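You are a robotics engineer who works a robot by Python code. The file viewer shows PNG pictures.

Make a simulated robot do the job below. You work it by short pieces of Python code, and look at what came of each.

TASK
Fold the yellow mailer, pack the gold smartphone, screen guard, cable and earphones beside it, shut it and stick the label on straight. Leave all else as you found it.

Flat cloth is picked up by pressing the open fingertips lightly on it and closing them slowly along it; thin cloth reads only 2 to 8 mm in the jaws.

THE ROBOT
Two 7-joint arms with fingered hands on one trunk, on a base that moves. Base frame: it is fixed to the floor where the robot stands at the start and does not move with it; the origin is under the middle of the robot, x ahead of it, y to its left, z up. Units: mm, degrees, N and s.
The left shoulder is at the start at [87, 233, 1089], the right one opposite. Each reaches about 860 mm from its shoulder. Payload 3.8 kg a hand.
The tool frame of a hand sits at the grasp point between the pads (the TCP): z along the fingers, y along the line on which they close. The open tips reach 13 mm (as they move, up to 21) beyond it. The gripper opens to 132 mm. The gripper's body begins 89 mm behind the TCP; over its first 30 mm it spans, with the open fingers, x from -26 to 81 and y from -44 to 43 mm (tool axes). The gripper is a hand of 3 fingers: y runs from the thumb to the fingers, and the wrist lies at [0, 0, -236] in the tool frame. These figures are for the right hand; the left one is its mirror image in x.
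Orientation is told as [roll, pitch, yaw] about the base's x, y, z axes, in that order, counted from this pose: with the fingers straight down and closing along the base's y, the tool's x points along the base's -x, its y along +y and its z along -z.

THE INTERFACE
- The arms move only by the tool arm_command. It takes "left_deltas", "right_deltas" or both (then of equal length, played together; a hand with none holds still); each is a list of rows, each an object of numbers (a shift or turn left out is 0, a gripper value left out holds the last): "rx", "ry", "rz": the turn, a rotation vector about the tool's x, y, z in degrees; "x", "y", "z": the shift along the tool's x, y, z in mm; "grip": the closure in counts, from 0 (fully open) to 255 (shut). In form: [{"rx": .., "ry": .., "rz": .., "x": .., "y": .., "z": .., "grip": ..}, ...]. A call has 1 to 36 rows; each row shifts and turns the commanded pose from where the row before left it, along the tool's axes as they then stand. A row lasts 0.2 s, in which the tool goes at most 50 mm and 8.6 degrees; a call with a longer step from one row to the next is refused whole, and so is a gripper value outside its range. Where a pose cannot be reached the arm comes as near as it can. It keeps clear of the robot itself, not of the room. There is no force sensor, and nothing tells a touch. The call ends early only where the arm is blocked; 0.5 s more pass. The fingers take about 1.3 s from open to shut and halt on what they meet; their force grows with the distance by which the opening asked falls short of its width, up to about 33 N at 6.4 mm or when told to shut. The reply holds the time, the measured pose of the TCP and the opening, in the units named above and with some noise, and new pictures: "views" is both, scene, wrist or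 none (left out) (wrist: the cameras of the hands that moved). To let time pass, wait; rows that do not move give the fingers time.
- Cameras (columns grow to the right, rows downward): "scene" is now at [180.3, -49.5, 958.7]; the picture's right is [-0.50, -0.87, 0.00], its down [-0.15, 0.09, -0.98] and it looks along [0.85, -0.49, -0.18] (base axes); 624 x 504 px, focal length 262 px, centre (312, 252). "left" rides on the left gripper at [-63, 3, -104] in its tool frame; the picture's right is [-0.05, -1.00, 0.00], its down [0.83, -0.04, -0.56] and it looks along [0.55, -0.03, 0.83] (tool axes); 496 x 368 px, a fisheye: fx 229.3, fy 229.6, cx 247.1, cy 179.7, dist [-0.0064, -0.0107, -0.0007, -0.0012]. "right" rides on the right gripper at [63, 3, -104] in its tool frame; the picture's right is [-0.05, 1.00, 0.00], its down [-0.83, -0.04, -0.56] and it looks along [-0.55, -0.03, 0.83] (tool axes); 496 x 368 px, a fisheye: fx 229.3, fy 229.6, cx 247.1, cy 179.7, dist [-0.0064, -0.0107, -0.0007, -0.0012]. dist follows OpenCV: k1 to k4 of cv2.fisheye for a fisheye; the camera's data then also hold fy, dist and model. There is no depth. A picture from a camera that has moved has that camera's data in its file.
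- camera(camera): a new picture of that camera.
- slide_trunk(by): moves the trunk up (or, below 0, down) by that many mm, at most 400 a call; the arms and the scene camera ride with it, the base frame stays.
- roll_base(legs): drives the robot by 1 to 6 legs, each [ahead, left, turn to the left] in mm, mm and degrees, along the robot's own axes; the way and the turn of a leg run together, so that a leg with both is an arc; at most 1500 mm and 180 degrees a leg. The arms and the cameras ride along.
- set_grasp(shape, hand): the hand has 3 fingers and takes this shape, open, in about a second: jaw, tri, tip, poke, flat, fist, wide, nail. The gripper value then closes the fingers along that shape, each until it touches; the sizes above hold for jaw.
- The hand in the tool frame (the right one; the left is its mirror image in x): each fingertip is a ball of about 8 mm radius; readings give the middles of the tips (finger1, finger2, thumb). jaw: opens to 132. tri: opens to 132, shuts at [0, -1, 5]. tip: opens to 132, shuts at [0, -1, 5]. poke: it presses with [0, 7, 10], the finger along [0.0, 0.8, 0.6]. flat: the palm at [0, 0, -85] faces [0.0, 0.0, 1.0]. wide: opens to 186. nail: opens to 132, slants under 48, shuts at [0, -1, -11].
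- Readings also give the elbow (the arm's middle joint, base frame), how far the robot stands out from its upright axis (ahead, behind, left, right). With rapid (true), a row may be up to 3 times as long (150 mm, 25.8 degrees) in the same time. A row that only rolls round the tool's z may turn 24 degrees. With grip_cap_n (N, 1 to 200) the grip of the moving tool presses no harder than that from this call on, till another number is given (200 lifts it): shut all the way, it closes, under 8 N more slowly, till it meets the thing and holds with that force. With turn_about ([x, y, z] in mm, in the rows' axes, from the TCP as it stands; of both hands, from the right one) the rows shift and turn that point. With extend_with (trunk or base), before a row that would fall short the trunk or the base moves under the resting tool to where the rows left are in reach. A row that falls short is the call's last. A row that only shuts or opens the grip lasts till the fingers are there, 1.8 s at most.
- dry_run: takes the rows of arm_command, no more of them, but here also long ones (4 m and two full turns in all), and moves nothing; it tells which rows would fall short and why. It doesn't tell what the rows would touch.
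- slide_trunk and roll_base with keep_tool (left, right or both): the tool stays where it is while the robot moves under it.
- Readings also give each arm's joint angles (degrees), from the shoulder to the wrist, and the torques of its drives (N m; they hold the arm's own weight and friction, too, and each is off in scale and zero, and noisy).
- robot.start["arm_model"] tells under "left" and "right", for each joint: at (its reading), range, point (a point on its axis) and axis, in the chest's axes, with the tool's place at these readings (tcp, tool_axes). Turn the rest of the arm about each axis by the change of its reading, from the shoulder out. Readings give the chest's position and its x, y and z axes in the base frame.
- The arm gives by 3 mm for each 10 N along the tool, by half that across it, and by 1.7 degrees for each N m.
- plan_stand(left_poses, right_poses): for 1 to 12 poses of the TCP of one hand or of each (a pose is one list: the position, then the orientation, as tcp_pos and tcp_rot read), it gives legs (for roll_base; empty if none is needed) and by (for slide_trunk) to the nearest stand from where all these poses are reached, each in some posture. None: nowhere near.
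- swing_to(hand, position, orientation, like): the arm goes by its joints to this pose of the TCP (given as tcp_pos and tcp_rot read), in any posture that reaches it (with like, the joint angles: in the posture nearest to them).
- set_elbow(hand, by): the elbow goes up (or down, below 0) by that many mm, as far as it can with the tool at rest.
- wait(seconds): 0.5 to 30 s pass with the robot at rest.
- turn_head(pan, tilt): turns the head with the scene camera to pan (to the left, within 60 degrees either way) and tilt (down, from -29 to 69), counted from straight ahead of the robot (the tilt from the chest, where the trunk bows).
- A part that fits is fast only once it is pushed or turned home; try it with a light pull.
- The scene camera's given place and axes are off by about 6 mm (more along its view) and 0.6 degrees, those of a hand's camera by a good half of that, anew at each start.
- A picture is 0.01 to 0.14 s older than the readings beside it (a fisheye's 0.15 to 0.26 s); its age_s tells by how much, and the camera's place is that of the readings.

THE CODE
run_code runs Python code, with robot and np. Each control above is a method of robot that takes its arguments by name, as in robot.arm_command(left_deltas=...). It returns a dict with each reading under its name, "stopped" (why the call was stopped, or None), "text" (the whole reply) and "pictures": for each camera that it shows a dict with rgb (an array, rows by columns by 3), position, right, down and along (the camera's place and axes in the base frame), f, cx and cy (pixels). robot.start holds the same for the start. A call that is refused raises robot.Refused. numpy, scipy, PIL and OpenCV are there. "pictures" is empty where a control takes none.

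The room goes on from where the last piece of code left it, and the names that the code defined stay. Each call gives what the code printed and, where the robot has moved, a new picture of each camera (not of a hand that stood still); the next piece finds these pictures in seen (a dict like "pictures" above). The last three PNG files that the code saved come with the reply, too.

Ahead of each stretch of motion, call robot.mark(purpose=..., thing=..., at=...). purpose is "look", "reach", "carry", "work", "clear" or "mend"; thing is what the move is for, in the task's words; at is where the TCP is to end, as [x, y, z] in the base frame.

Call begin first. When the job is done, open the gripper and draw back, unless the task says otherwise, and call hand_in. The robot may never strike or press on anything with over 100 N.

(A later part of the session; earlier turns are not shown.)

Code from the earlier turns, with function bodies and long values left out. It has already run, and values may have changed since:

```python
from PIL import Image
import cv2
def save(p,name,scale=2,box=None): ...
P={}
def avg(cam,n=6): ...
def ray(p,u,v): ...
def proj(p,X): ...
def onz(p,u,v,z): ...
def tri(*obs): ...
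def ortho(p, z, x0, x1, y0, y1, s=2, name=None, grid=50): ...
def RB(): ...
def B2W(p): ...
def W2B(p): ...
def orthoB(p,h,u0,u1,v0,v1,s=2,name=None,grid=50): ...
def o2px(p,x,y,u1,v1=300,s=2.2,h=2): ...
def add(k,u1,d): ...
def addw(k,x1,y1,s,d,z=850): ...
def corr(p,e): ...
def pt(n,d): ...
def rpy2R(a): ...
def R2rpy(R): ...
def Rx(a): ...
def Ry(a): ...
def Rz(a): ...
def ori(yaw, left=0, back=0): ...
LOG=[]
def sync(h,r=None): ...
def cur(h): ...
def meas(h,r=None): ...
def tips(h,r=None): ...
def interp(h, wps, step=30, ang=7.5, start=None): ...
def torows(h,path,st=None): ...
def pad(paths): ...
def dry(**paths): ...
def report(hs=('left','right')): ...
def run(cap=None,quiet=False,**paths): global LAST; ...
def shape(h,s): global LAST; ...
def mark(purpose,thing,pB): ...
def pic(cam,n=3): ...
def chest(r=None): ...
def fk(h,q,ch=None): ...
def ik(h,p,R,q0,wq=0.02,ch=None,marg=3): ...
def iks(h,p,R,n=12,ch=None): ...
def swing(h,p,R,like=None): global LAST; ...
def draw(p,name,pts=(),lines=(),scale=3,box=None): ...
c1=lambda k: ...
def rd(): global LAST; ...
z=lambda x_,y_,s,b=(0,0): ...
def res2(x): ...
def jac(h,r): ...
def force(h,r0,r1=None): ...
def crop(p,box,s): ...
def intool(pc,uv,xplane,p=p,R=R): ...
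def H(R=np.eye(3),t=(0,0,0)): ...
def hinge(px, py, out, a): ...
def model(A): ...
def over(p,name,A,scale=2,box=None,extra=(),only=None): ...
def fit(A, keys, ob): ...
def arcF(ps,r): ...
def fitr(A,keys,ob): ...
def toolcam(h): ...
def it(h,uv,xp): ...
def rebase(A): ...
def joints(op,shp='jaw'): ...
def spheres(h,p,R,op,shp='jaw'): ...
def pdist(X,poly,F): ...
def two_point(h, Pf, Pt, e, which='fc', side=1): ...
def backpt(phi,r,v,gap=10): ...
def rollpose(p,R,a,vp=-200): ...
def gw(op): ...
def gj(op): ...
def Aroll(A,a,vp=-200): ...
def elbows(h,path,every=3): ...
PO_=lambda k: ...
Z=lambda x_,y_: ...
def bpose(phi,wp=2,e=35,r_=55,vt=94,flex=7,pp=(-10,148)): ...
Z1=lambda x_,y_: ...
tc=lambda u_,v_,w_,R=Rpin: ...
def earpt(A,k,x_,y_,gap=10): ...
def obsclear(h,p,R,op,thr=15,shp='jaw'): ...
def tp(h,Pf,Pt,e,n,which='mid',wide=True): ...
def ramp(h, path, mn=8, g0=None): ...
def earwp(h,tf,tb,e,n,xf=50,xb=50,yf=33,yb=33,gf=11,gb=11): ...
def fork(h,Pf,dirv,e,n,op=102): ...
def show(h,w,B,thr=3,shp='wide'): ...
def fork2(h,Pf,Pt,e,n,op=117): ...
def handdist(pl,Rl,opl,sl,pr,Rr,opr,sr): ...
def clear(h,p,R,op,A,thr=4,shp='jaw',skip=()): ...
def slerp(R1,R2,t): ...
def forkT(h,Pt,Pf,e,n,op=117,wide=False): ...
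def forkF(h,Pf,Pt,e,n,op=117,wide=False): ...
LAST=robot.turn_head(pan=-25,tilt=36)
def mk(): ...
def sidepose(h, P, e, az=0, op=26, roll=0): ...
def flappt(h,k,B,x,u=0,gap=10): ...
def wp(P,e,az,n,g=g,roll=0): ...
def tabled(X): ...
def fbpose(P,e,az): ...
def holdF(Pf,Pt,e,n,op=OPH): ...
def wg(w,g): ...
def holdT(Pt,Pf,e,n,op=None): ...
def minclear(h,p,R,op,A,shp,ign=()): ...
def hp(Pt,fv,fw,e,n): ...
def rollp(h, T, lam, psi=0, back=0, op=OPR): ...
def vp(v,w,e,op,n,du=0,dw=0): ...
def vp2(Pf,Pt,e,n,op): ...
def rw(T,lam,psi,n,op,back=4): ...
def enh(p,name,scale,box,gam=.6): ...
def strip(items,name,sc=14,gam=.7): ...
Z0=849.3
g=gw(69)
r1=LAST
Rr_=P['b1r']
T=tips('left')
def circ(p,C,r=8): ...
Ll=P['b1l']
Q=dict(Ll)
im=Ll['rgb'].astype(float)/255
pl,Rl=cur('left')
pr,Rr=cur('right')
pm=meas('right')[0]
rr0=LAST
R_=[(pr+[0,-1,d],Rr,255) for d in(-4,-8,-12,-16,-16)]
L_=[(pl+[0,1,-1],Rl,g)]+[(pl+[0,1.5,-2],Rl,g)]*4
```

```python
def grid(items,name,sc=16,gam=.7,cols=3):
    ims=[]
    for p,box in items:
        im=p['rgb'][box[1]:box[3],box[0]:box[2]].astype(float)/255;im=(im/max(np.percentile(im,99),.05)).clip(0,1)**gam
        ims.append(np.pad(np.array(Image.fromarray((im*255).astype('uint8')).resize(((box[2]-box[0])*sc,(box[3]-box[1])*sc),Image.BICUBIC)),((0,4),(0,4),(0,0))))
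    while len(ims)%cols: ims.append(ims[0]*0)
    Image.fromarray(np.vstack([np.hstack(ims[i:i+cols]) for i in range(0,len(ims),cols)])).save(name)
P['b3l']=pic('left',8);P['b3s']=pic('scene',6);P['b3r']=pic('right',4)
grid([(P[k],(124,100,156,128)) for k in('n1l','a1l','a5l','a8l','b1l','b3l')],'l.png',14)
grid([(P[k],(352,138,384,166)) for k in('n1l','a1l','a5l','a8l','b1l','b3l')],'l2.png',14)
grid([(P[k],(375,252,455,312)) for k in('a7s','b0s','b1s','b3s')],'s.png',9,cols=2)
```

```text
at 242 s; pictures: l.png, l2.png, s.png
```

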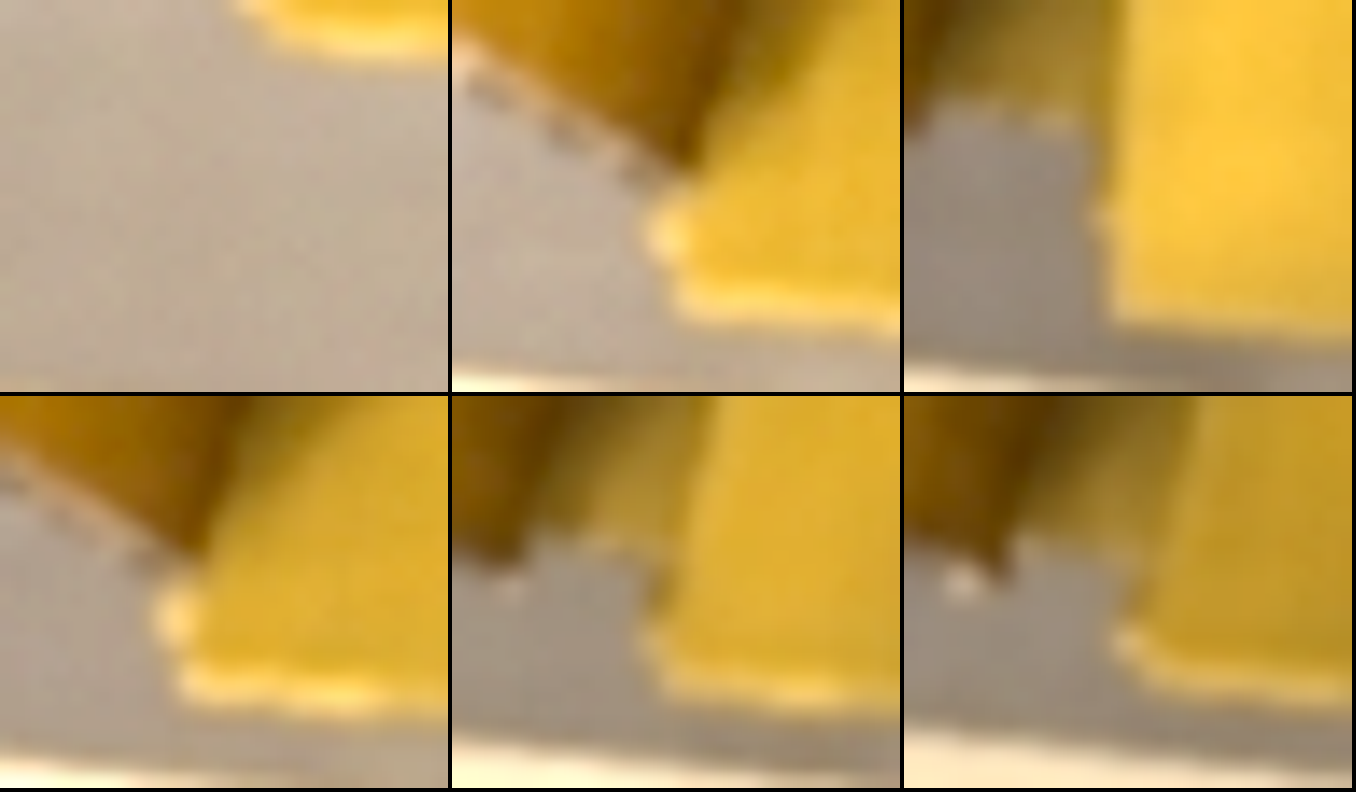

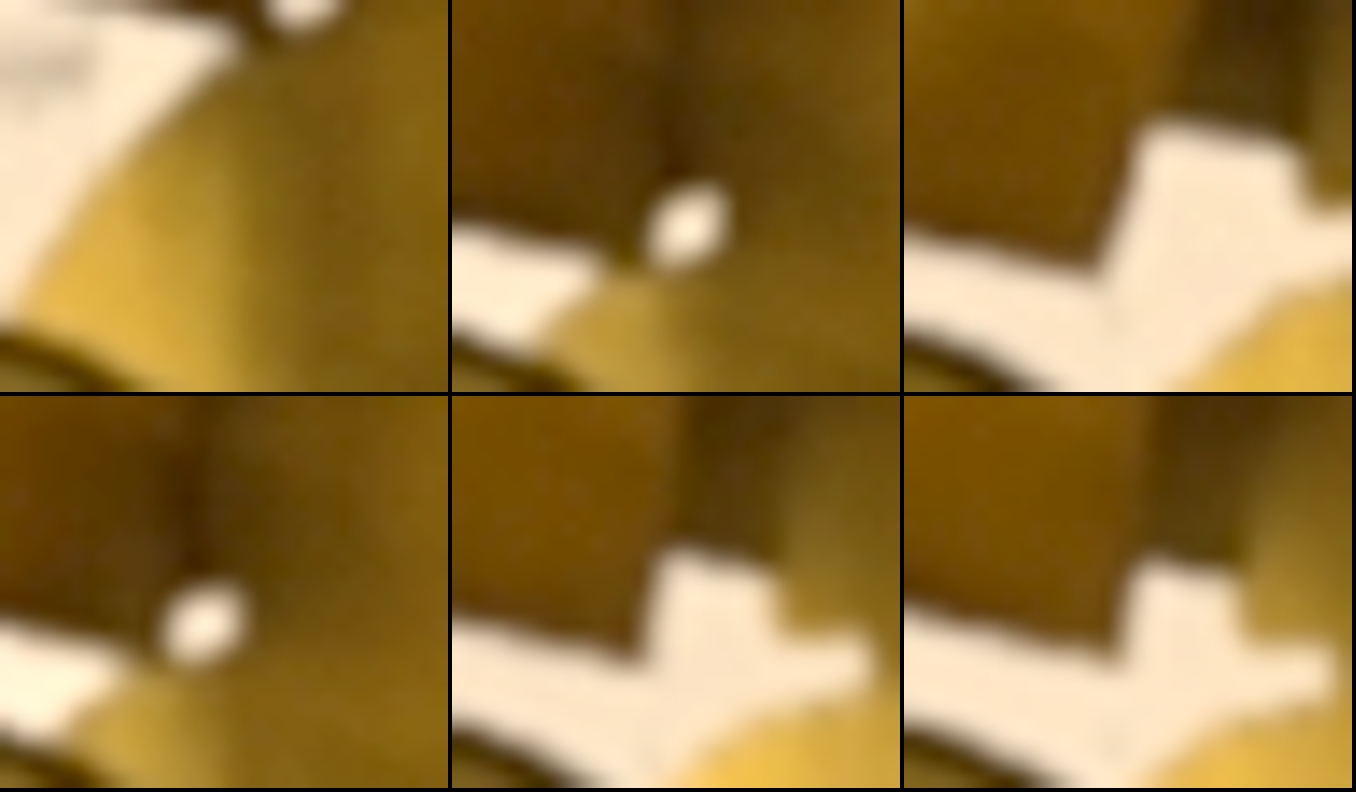

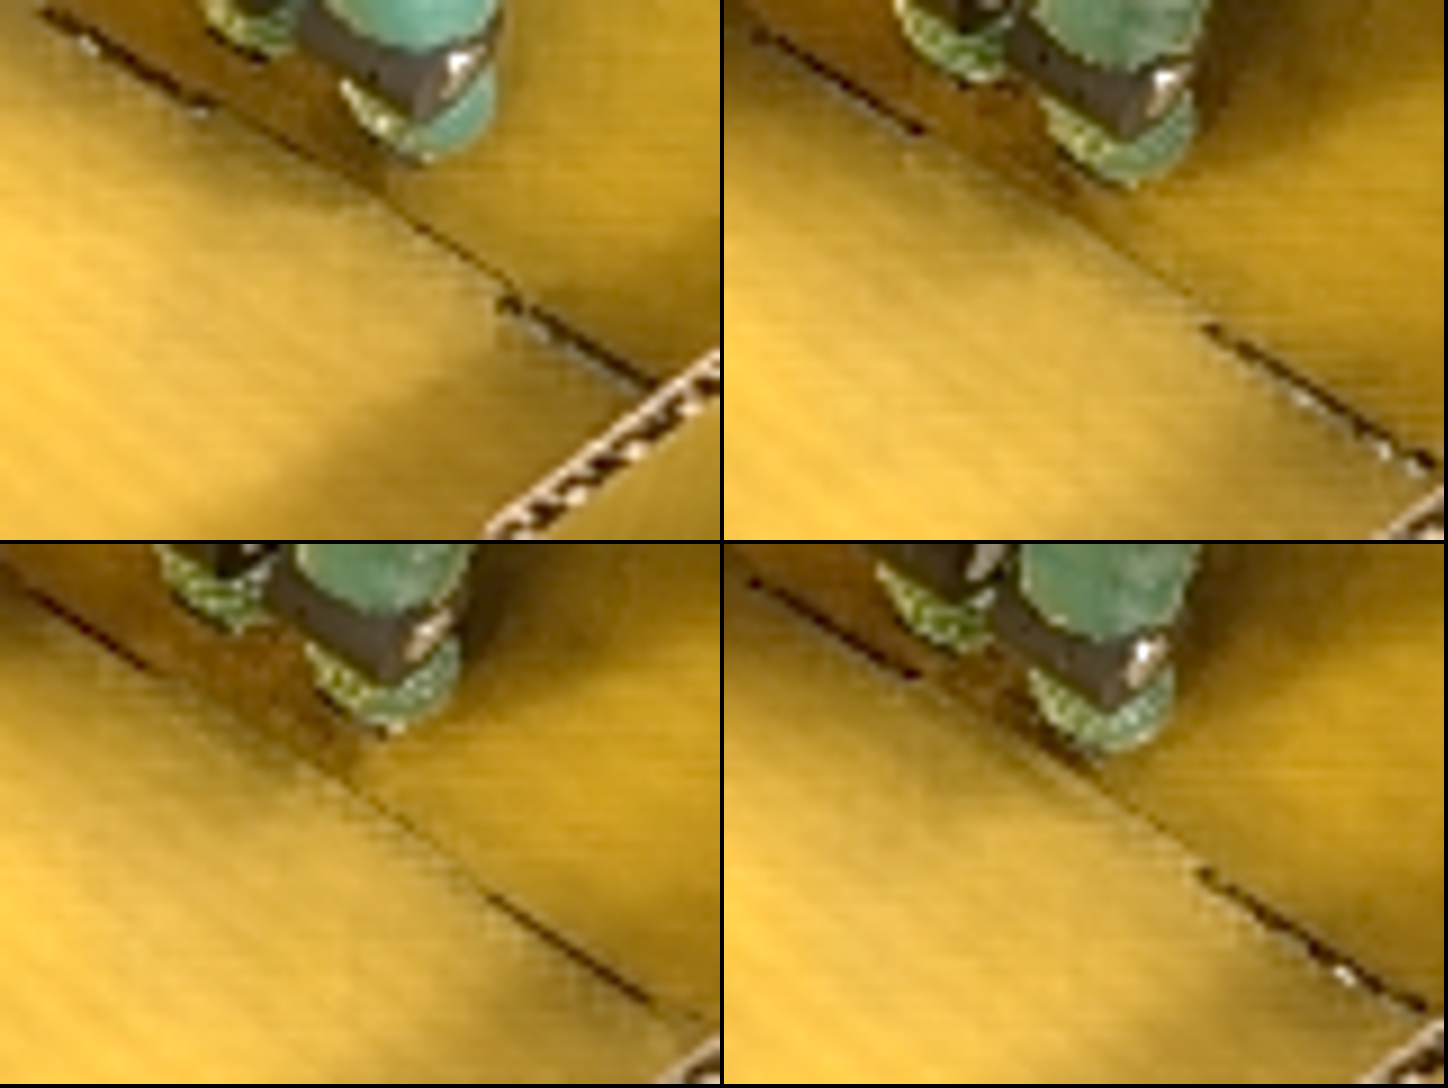

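```python
def wallview(p,v,u0=-75,u1=75,w0=-6,w1=12,s=10,tilt=0):
    us=np.arange(u0,u1,1/s);ws=np.arange(w1,w0,-1/s);U,Wz=np.meshgrid(us,ws)
    uv=proj(p,B2W(np.stack([U,v-(Wz-2)*np.tan(np.radians(tilt)),Wz],-1))).astype('float32')
    im=cv2.remap(np.ascontiguousarray(p['rgb']).astype('float32'),uv[...,0],uv[...,1],cv2.INTER_CUBIC)
    return ((im/np.percentile(im,99)).clip(0,1)**.9*255).astype('uint8')
ims=[wallview(P[k],v) for k,v in(('a8l',-110),('b0l',-109),('b1l',-105),('b2l',-110),('b3l',-110))]
ims.append(wallview(P['a3l'],-85,w0=2,w1=20,tilt=20))
Image.fromarray(np.vstack([np.pad(i,((0,4),(0,0),(0,0))) for i in ims])).save('l.png')
```

```text
at 242 s; pictures: l.png
```

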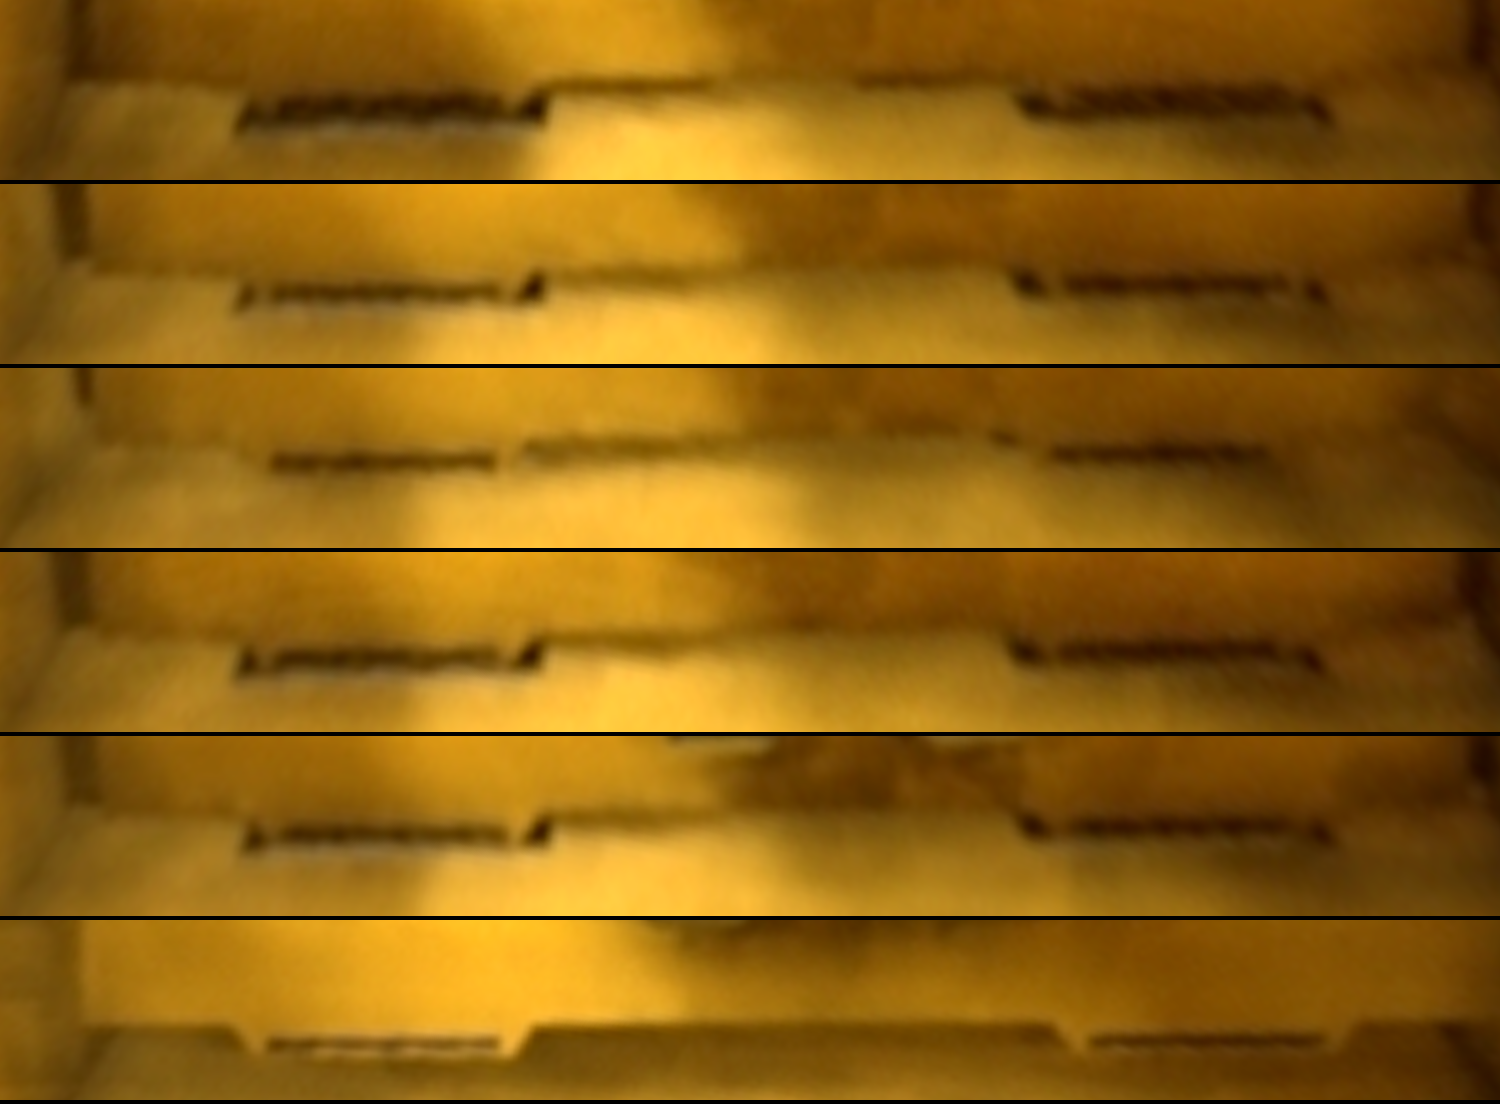

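```python
pl,Rl=cur('left');pr,Rr=cur('right')
L_=[(pl+[0.5,0,-3],Rl,g),(pl+[1,0,-6],Rl,g),(pl+[1.5,0,-8],Rl,g),(pl+[1.5,0,-8],Rl,g)]
R_=[(pr+[0,0,-1],Rr,255),(pr+[0,0,-2],Rr,255),(pr+[0,0,-3],Rr,255),(pr+[0,0,-3],Rr,255)]
run(left=L_,right=R_,cap=15);print(force('left',r1).round(1),force('right',rr0).round(1),LAST['right_fingertips'],LAST['left_joint torques'])
P['b4l']=pic('left',6)
ims=[wallview(P[k],v) for k,v in(('a8l',-110),('b3l',-110),('b4l',-110))]
Image.fromarray(np.vstack([np.pad(i,((0,4),(0,0),(0,0))) for i in ims])).save('l.png')
grid([(P[k],(124,100,164,130)) for k in('a8l','b3l','b4l')],'l2.png',12)
```

```text
left at [   2.2 -108.    88.5] err [-4.8 -2.2 24.5] rot [-2.6 -2.7 -0.3] w 68.5 q [  67   19  -71  102 -136   36  118] 
   tips [[-43.3, -108.0, 79.9], [-38.8, -120.1, 100.0], [44.5, -108.9, 82.5]]
right at [   6.1 -118.9   21.2] err [-1.9 -1.7  3.2] rot [-1.  -0.9 -0.2] w 13.8 q [ 60  82 -69 121 -90  61 127] 
   tips [[-6.2, -104.1, 20.4], [17.1, -103.2, 20.7], [6.1, -124.4, 20.2]]
[ 3.1 -3.9 39.8] [-1.5 -4.7 18.8] [[11.7, 14.9, 3.5], [-11.5, 14.4, 5.1], [0.3, -5.6, -0.4]] [-1.72, 7.81, -12.89, -5.96, 2.04, 7.07, 0.46]
at 243 s; pictures: scene, right, l.png, l2.png
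```

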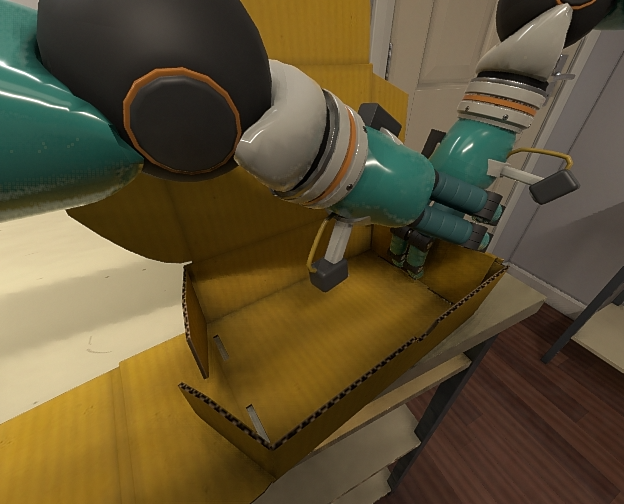

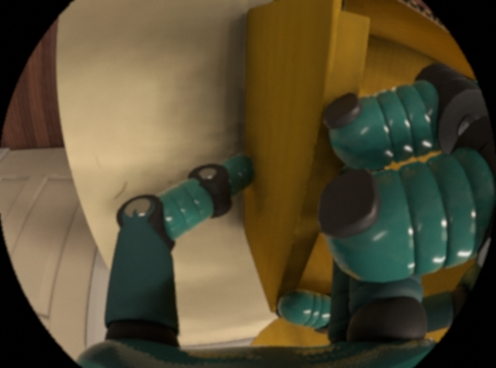

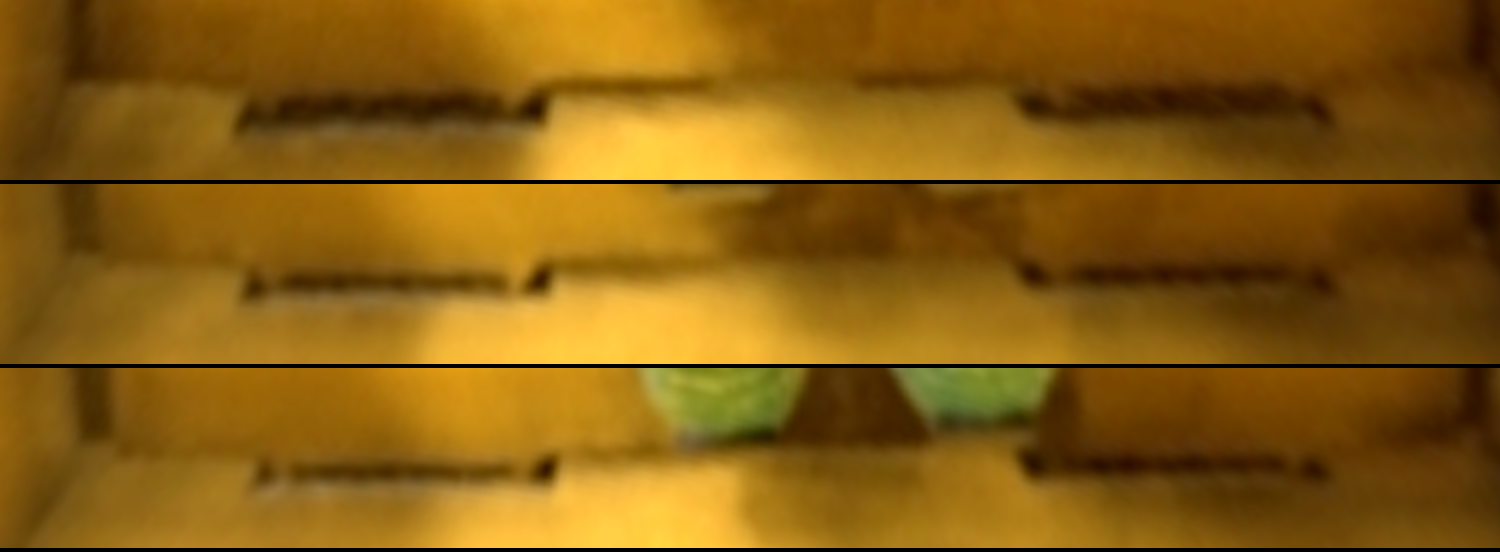

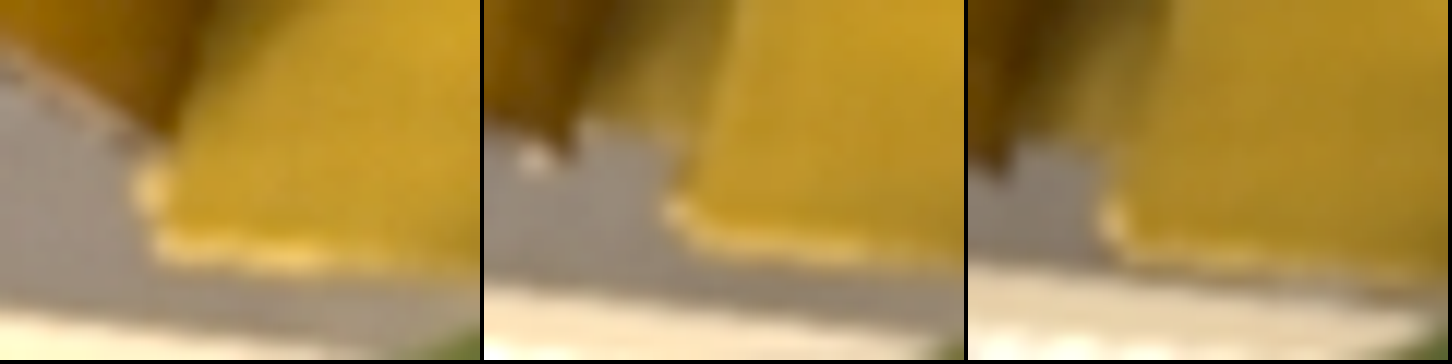

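```python
pr,Rr=cur('right')
run(right=[(pr+[0,0,5],Rr,255),(pr+[0,0.5,9],Rr,gj(19)),(pr+[0,0.5,10],Rr,gj(19)),(pr+[0,0.5,10],Rr,gj(19))],cap=200);report(['left']);print(force('left',r1).round(1),force('right',rr0).round(1),LAST['right_fingertips'])
P['b5l']=pic('left',6)
ims=[wallview(P[k],v) for k,v in(('b1l',-105),('b4l',-110),('b5l',-109))]
Image.fromarray(np.vstack([np.pad(i,((0,4),(0,0),(0,0))) for i in ims])).save('l.png')
enh(P['b5l'],'l2.png',5,(110,0,400,180))
```

```text
right at [   6.1 -115.7   22.4] err [-2.   1.  -5.6] rot [-1.1 -0.6 -0. ] w 17.8 q [ 61  82 -69 121 -90  62 127] 
   tips [[-7.0, -99.1, 20.8], [17.2, -98.7, 21.7], [6.4, -124.8, 20.3]]
left at [   1.8 -107.8   88.6] err [-5.2 -2.  24.6] rot [-2.6 -2.6 -0.6] w 69.4 q [  67   19  -71  102 -136   36  118] 
   tips [[-42.0, -107.9, 80.1], [-39.2, -119.7, 100.2], [44.1, -108.9, 82.6]]
[ 1.4 -3.4 37.5] [ 0.5 -2.4  1.7] [[12.4, 16.5, 4.8], [-11.8, 15.6, 5.5], [0.2, -9.3, -0.1]]
at 244 s; pictures: scene, right, l.png, l2.png
```

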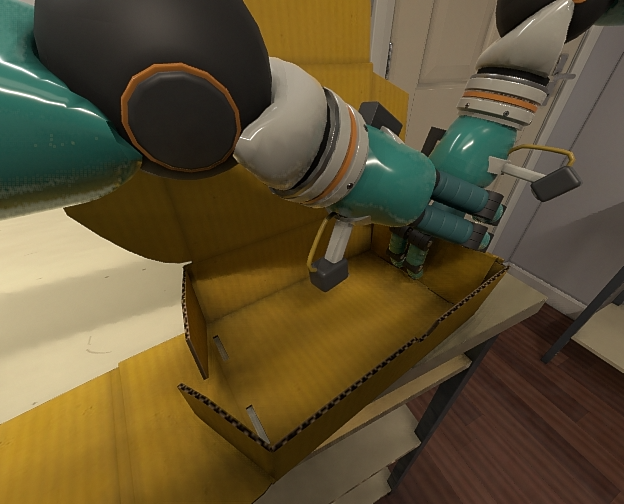

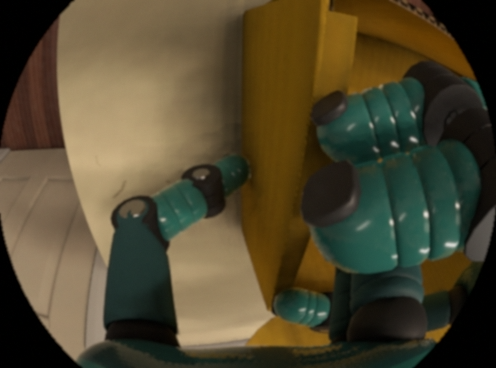

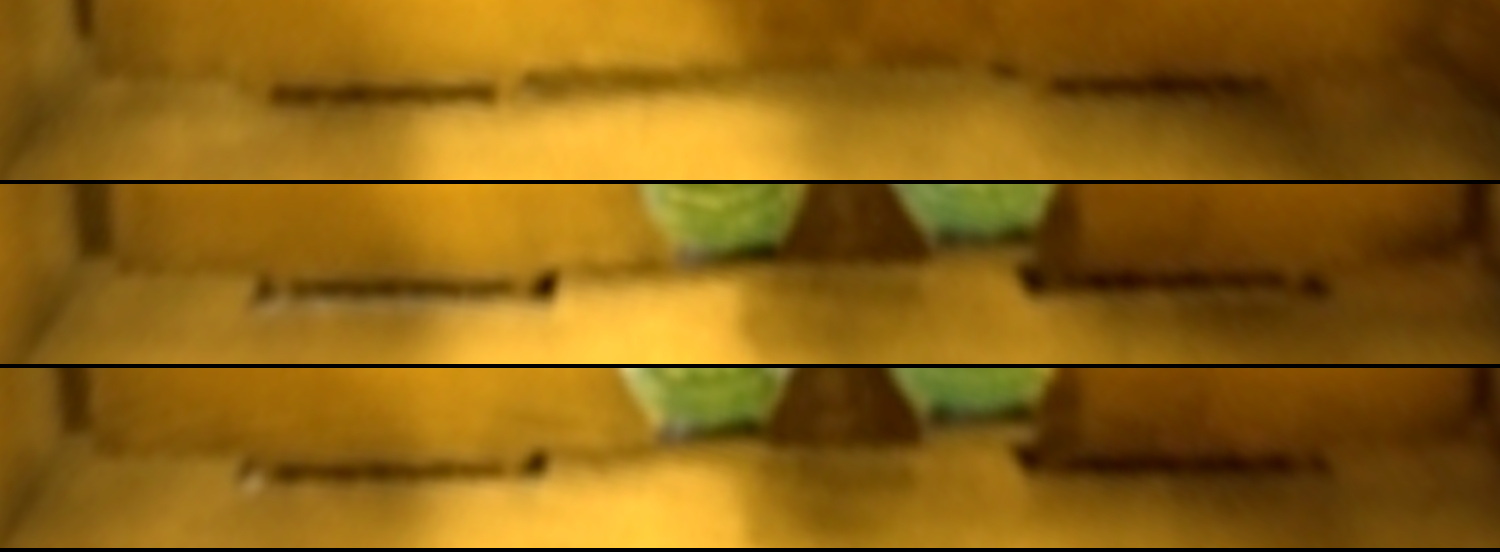

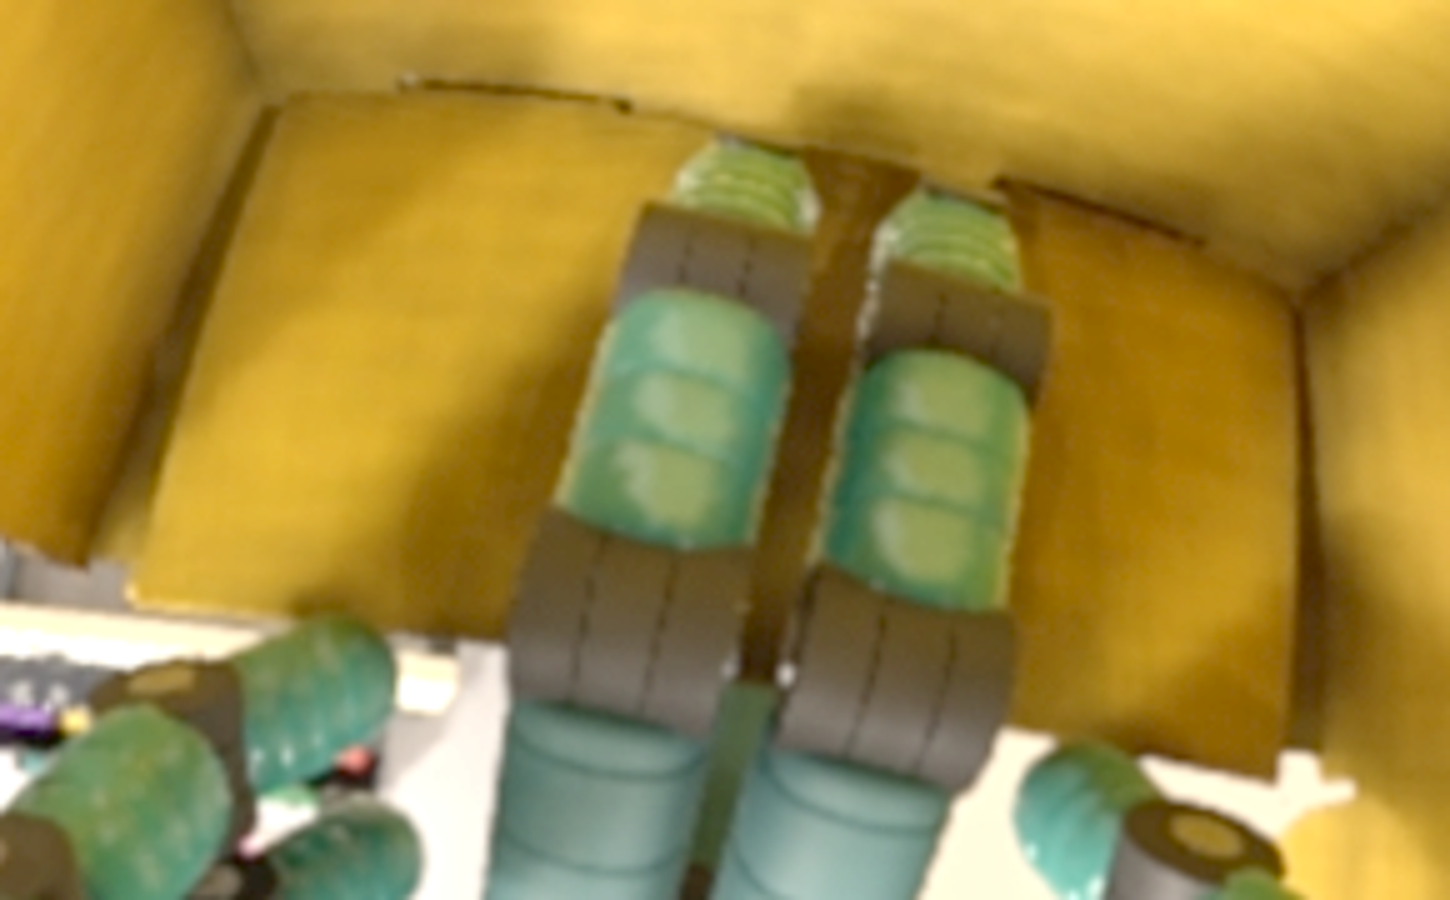

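```python
pl,Rl=cur('left')
mark('clear','top of the right side wall',meas('left')[0]+[0,0,8])
run(left=interp('left',[(pl+[-1,-1,33],Rl,g,5),(pl+[-1,-1,33],Rl,g,1)]));report(['right']);print(force('left',r1).round(1),LAST['right_fingertips'])
P['b6l']=pic('left',6);P['b6s']=pic('scene',4)
ims=[wallview(P[k],v) for k,v in(('b1l',-105),('b5l',-109),('b6l',-109))]
Image.fromarray(np.vstack([np.pad(i,((0,4),(0,0),(0,0))) for i in ims])).save('l.png')
enh(P['b6l'],'l2.png',5,(110,0,400,180));enh(P['b6s'],'s.png',8,(360,220,520,330))
```

```text
left at [   1.9 -105.7   96. ] err [-4.1  1.1 -1. ] rot [ 0.1 -1.2  0.1] w 69.4 q [  69   19  -69  104 -133   41  119] 
   tips [[-40.9, -107.6, 88.1], [-38.8, -118.7, 107.9], [45.3, -106.7, 88.3]]
right at [   6.4 -116.6   23. ] err [-1.6  0.1 -5. ] rot [-1.  -0.5  0.1] w 17.2 q [ 61  82 -69 121 -90  62 127] 
   tips [[-6.1, -102.1, 21.7], [17.5, -99.6, 22.3], [7.6, -125.2, 20.9]]
[ 1.  -1.   0.1] [[11.9, 14.5, 4.0], [-11.8, 15.6, 5.5], [-0.6, -9.0, 0.0]]
at 247 s; pictures: scene, left, l.png, l2.png, s.png
```

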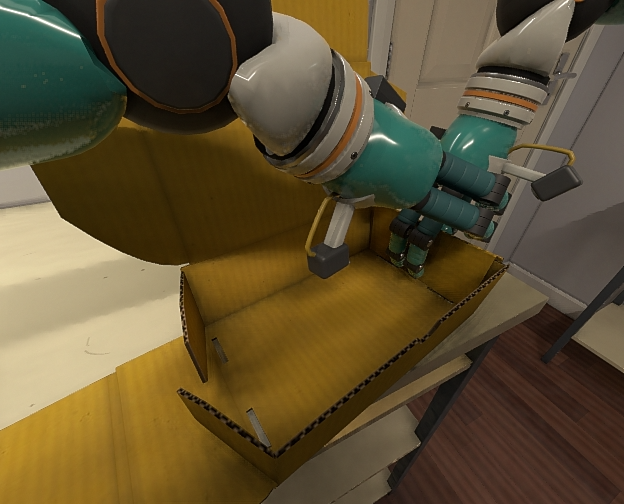

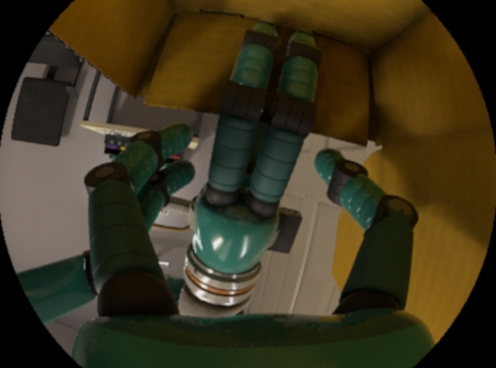

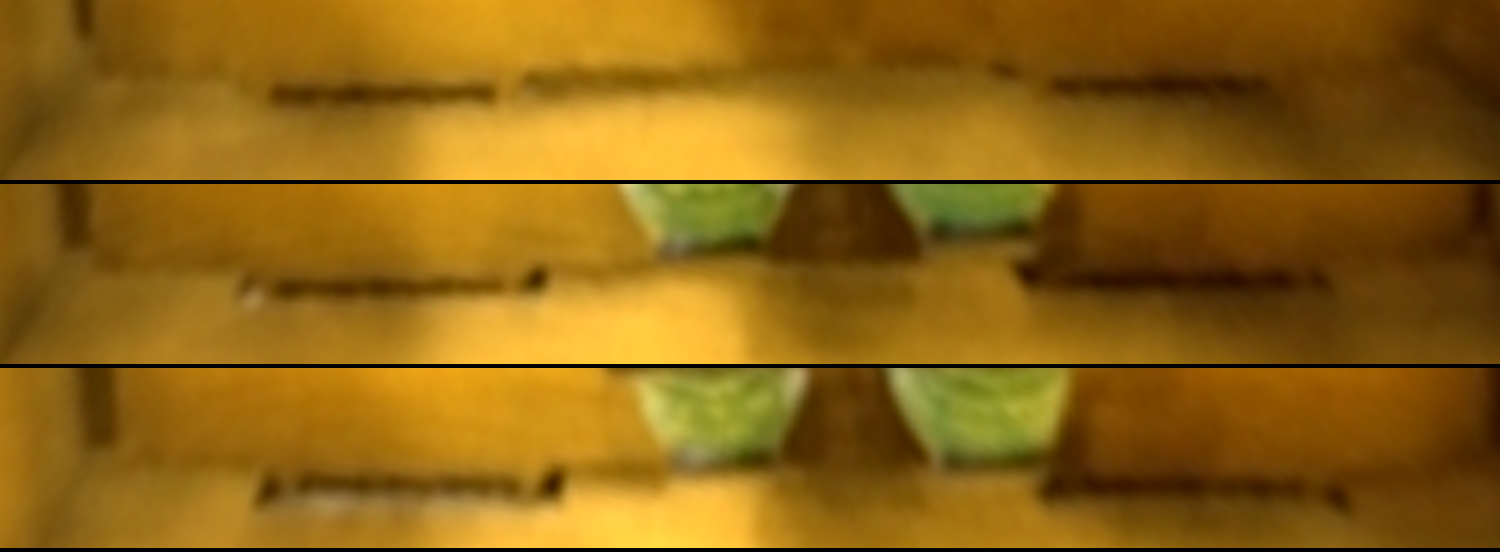

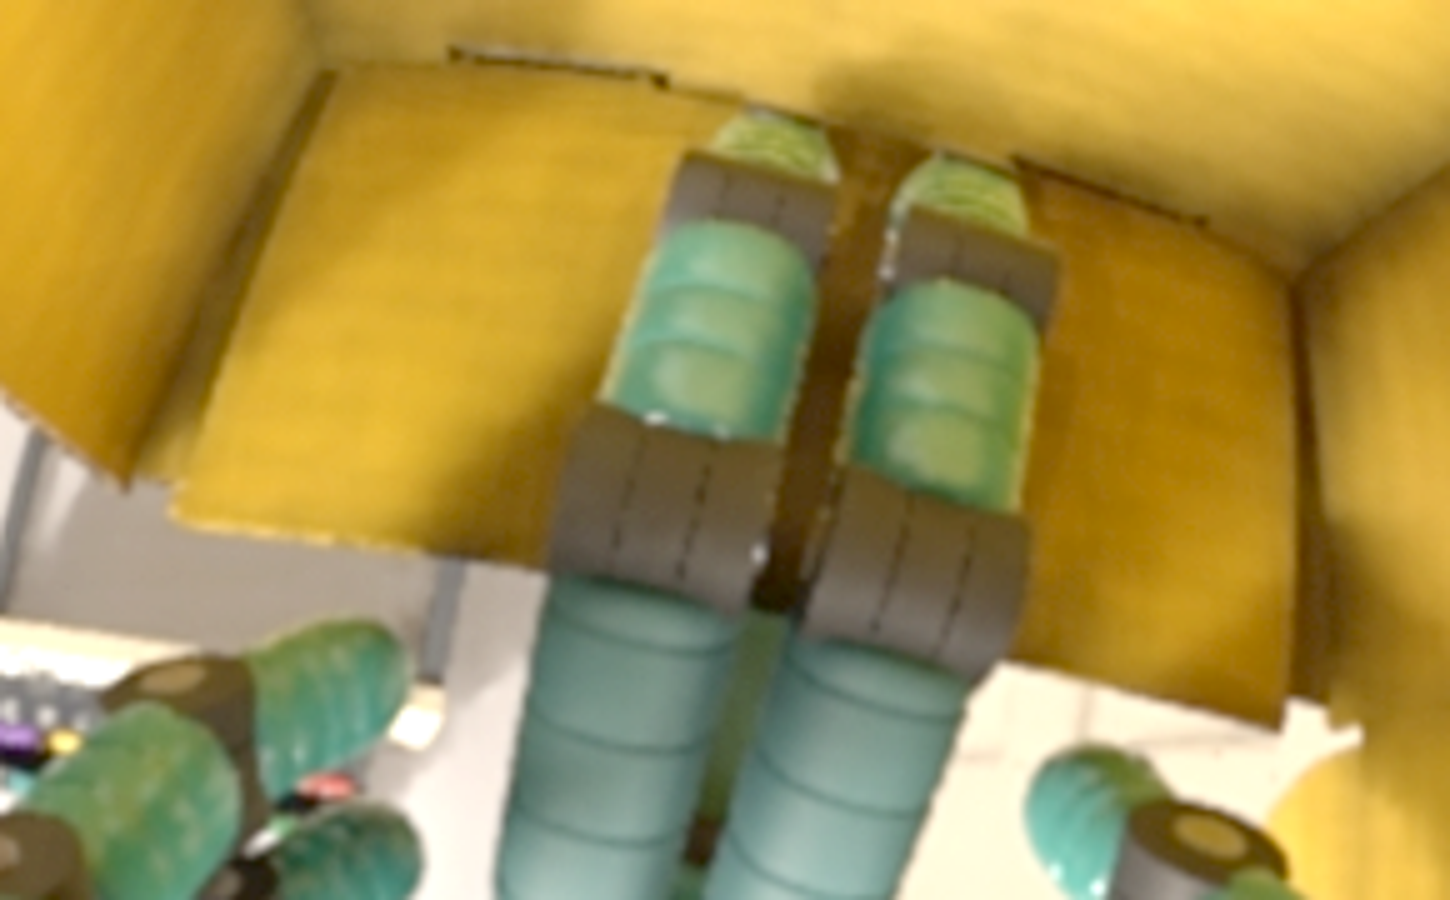

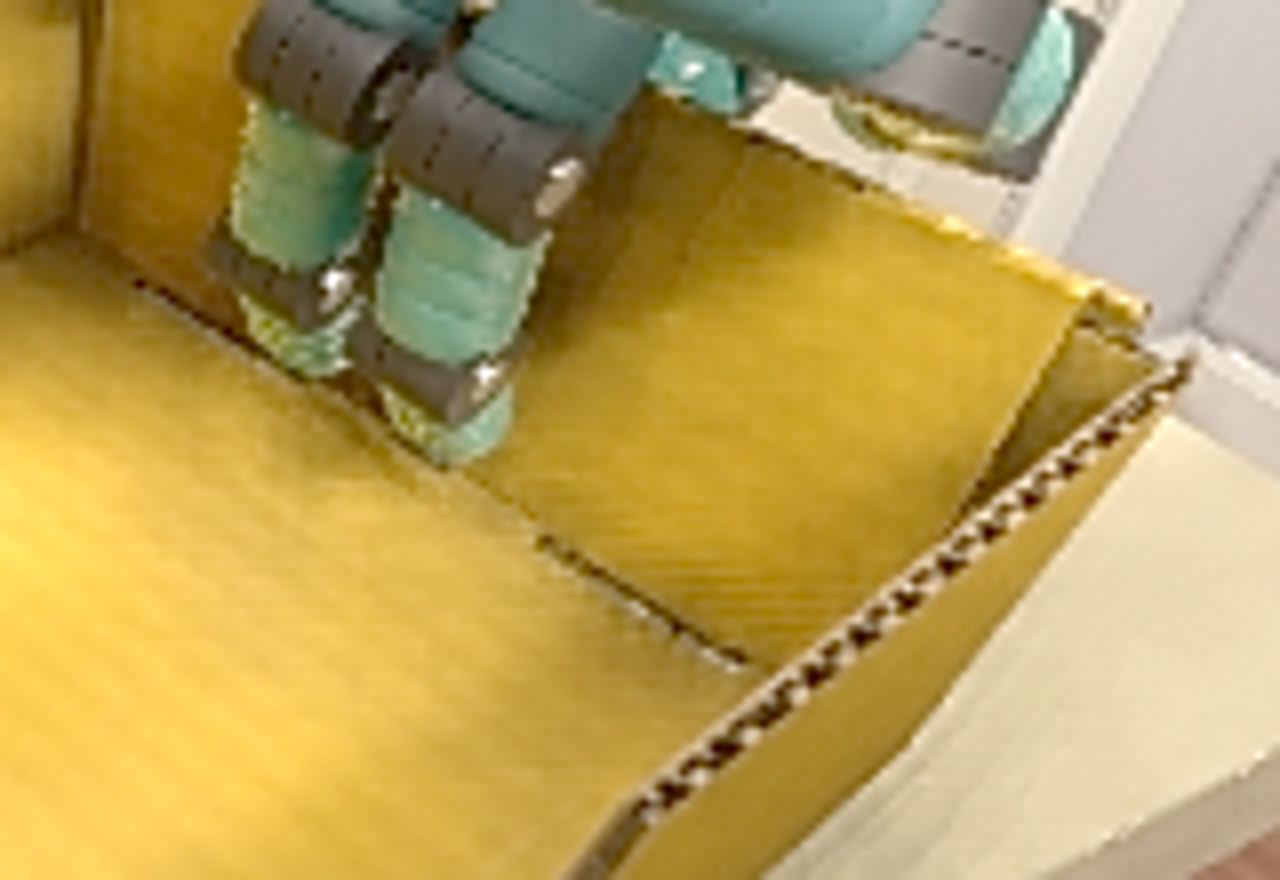

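```python
pr,Rr=cur('right')
mark('clear','right side wall of the yellow mailer',meas('right')[0]+[0,1,4])
run(right=[(pr+[0,1,4],Rr,gj(27)),(pr+[0,1,5],Rr,gj(27)),(pr+[0,1,5],Rr,gj(27))],cap=200);print(LAST['right_fingertips'])
P['b7l']=pic('left',6);P['b7s']=pic('scene',4);P['b7r']=pic('right',2)
ims=[wallview(P[k],v) for k,v in(('b5l',-109),('b6l',-109),('b7l',-109))]
Image.fromarray(np.vstack([np.pad(i,((0,4),(0,0),(0,0))) for i in ims])).save('l.png')
enh(P['b7r'],'r.png',3,(120,0,496,330));enh(P['b7s'],'s.png',8,(360,220,520,330))
```

```text
right at [   7.1 -115.9   27.2] err [-1.  -0.2 -5.8] rot [-0.9 -0.4  0.1] w 26.9 q [ 61  82 -68 122 -90  62 128] 
   tips [[-5.7, -93.4, 25.5], [18.7, -92.9, 28.2], [8.8, -136.8, 17.8]]
[[11.8, 22.2, 6.4], [-12.7, 21.8, 5.4], [-0.1, -22.6, 4.0]]
at 248 s; pictures: scene, right, l.png, r.png, s.png
```

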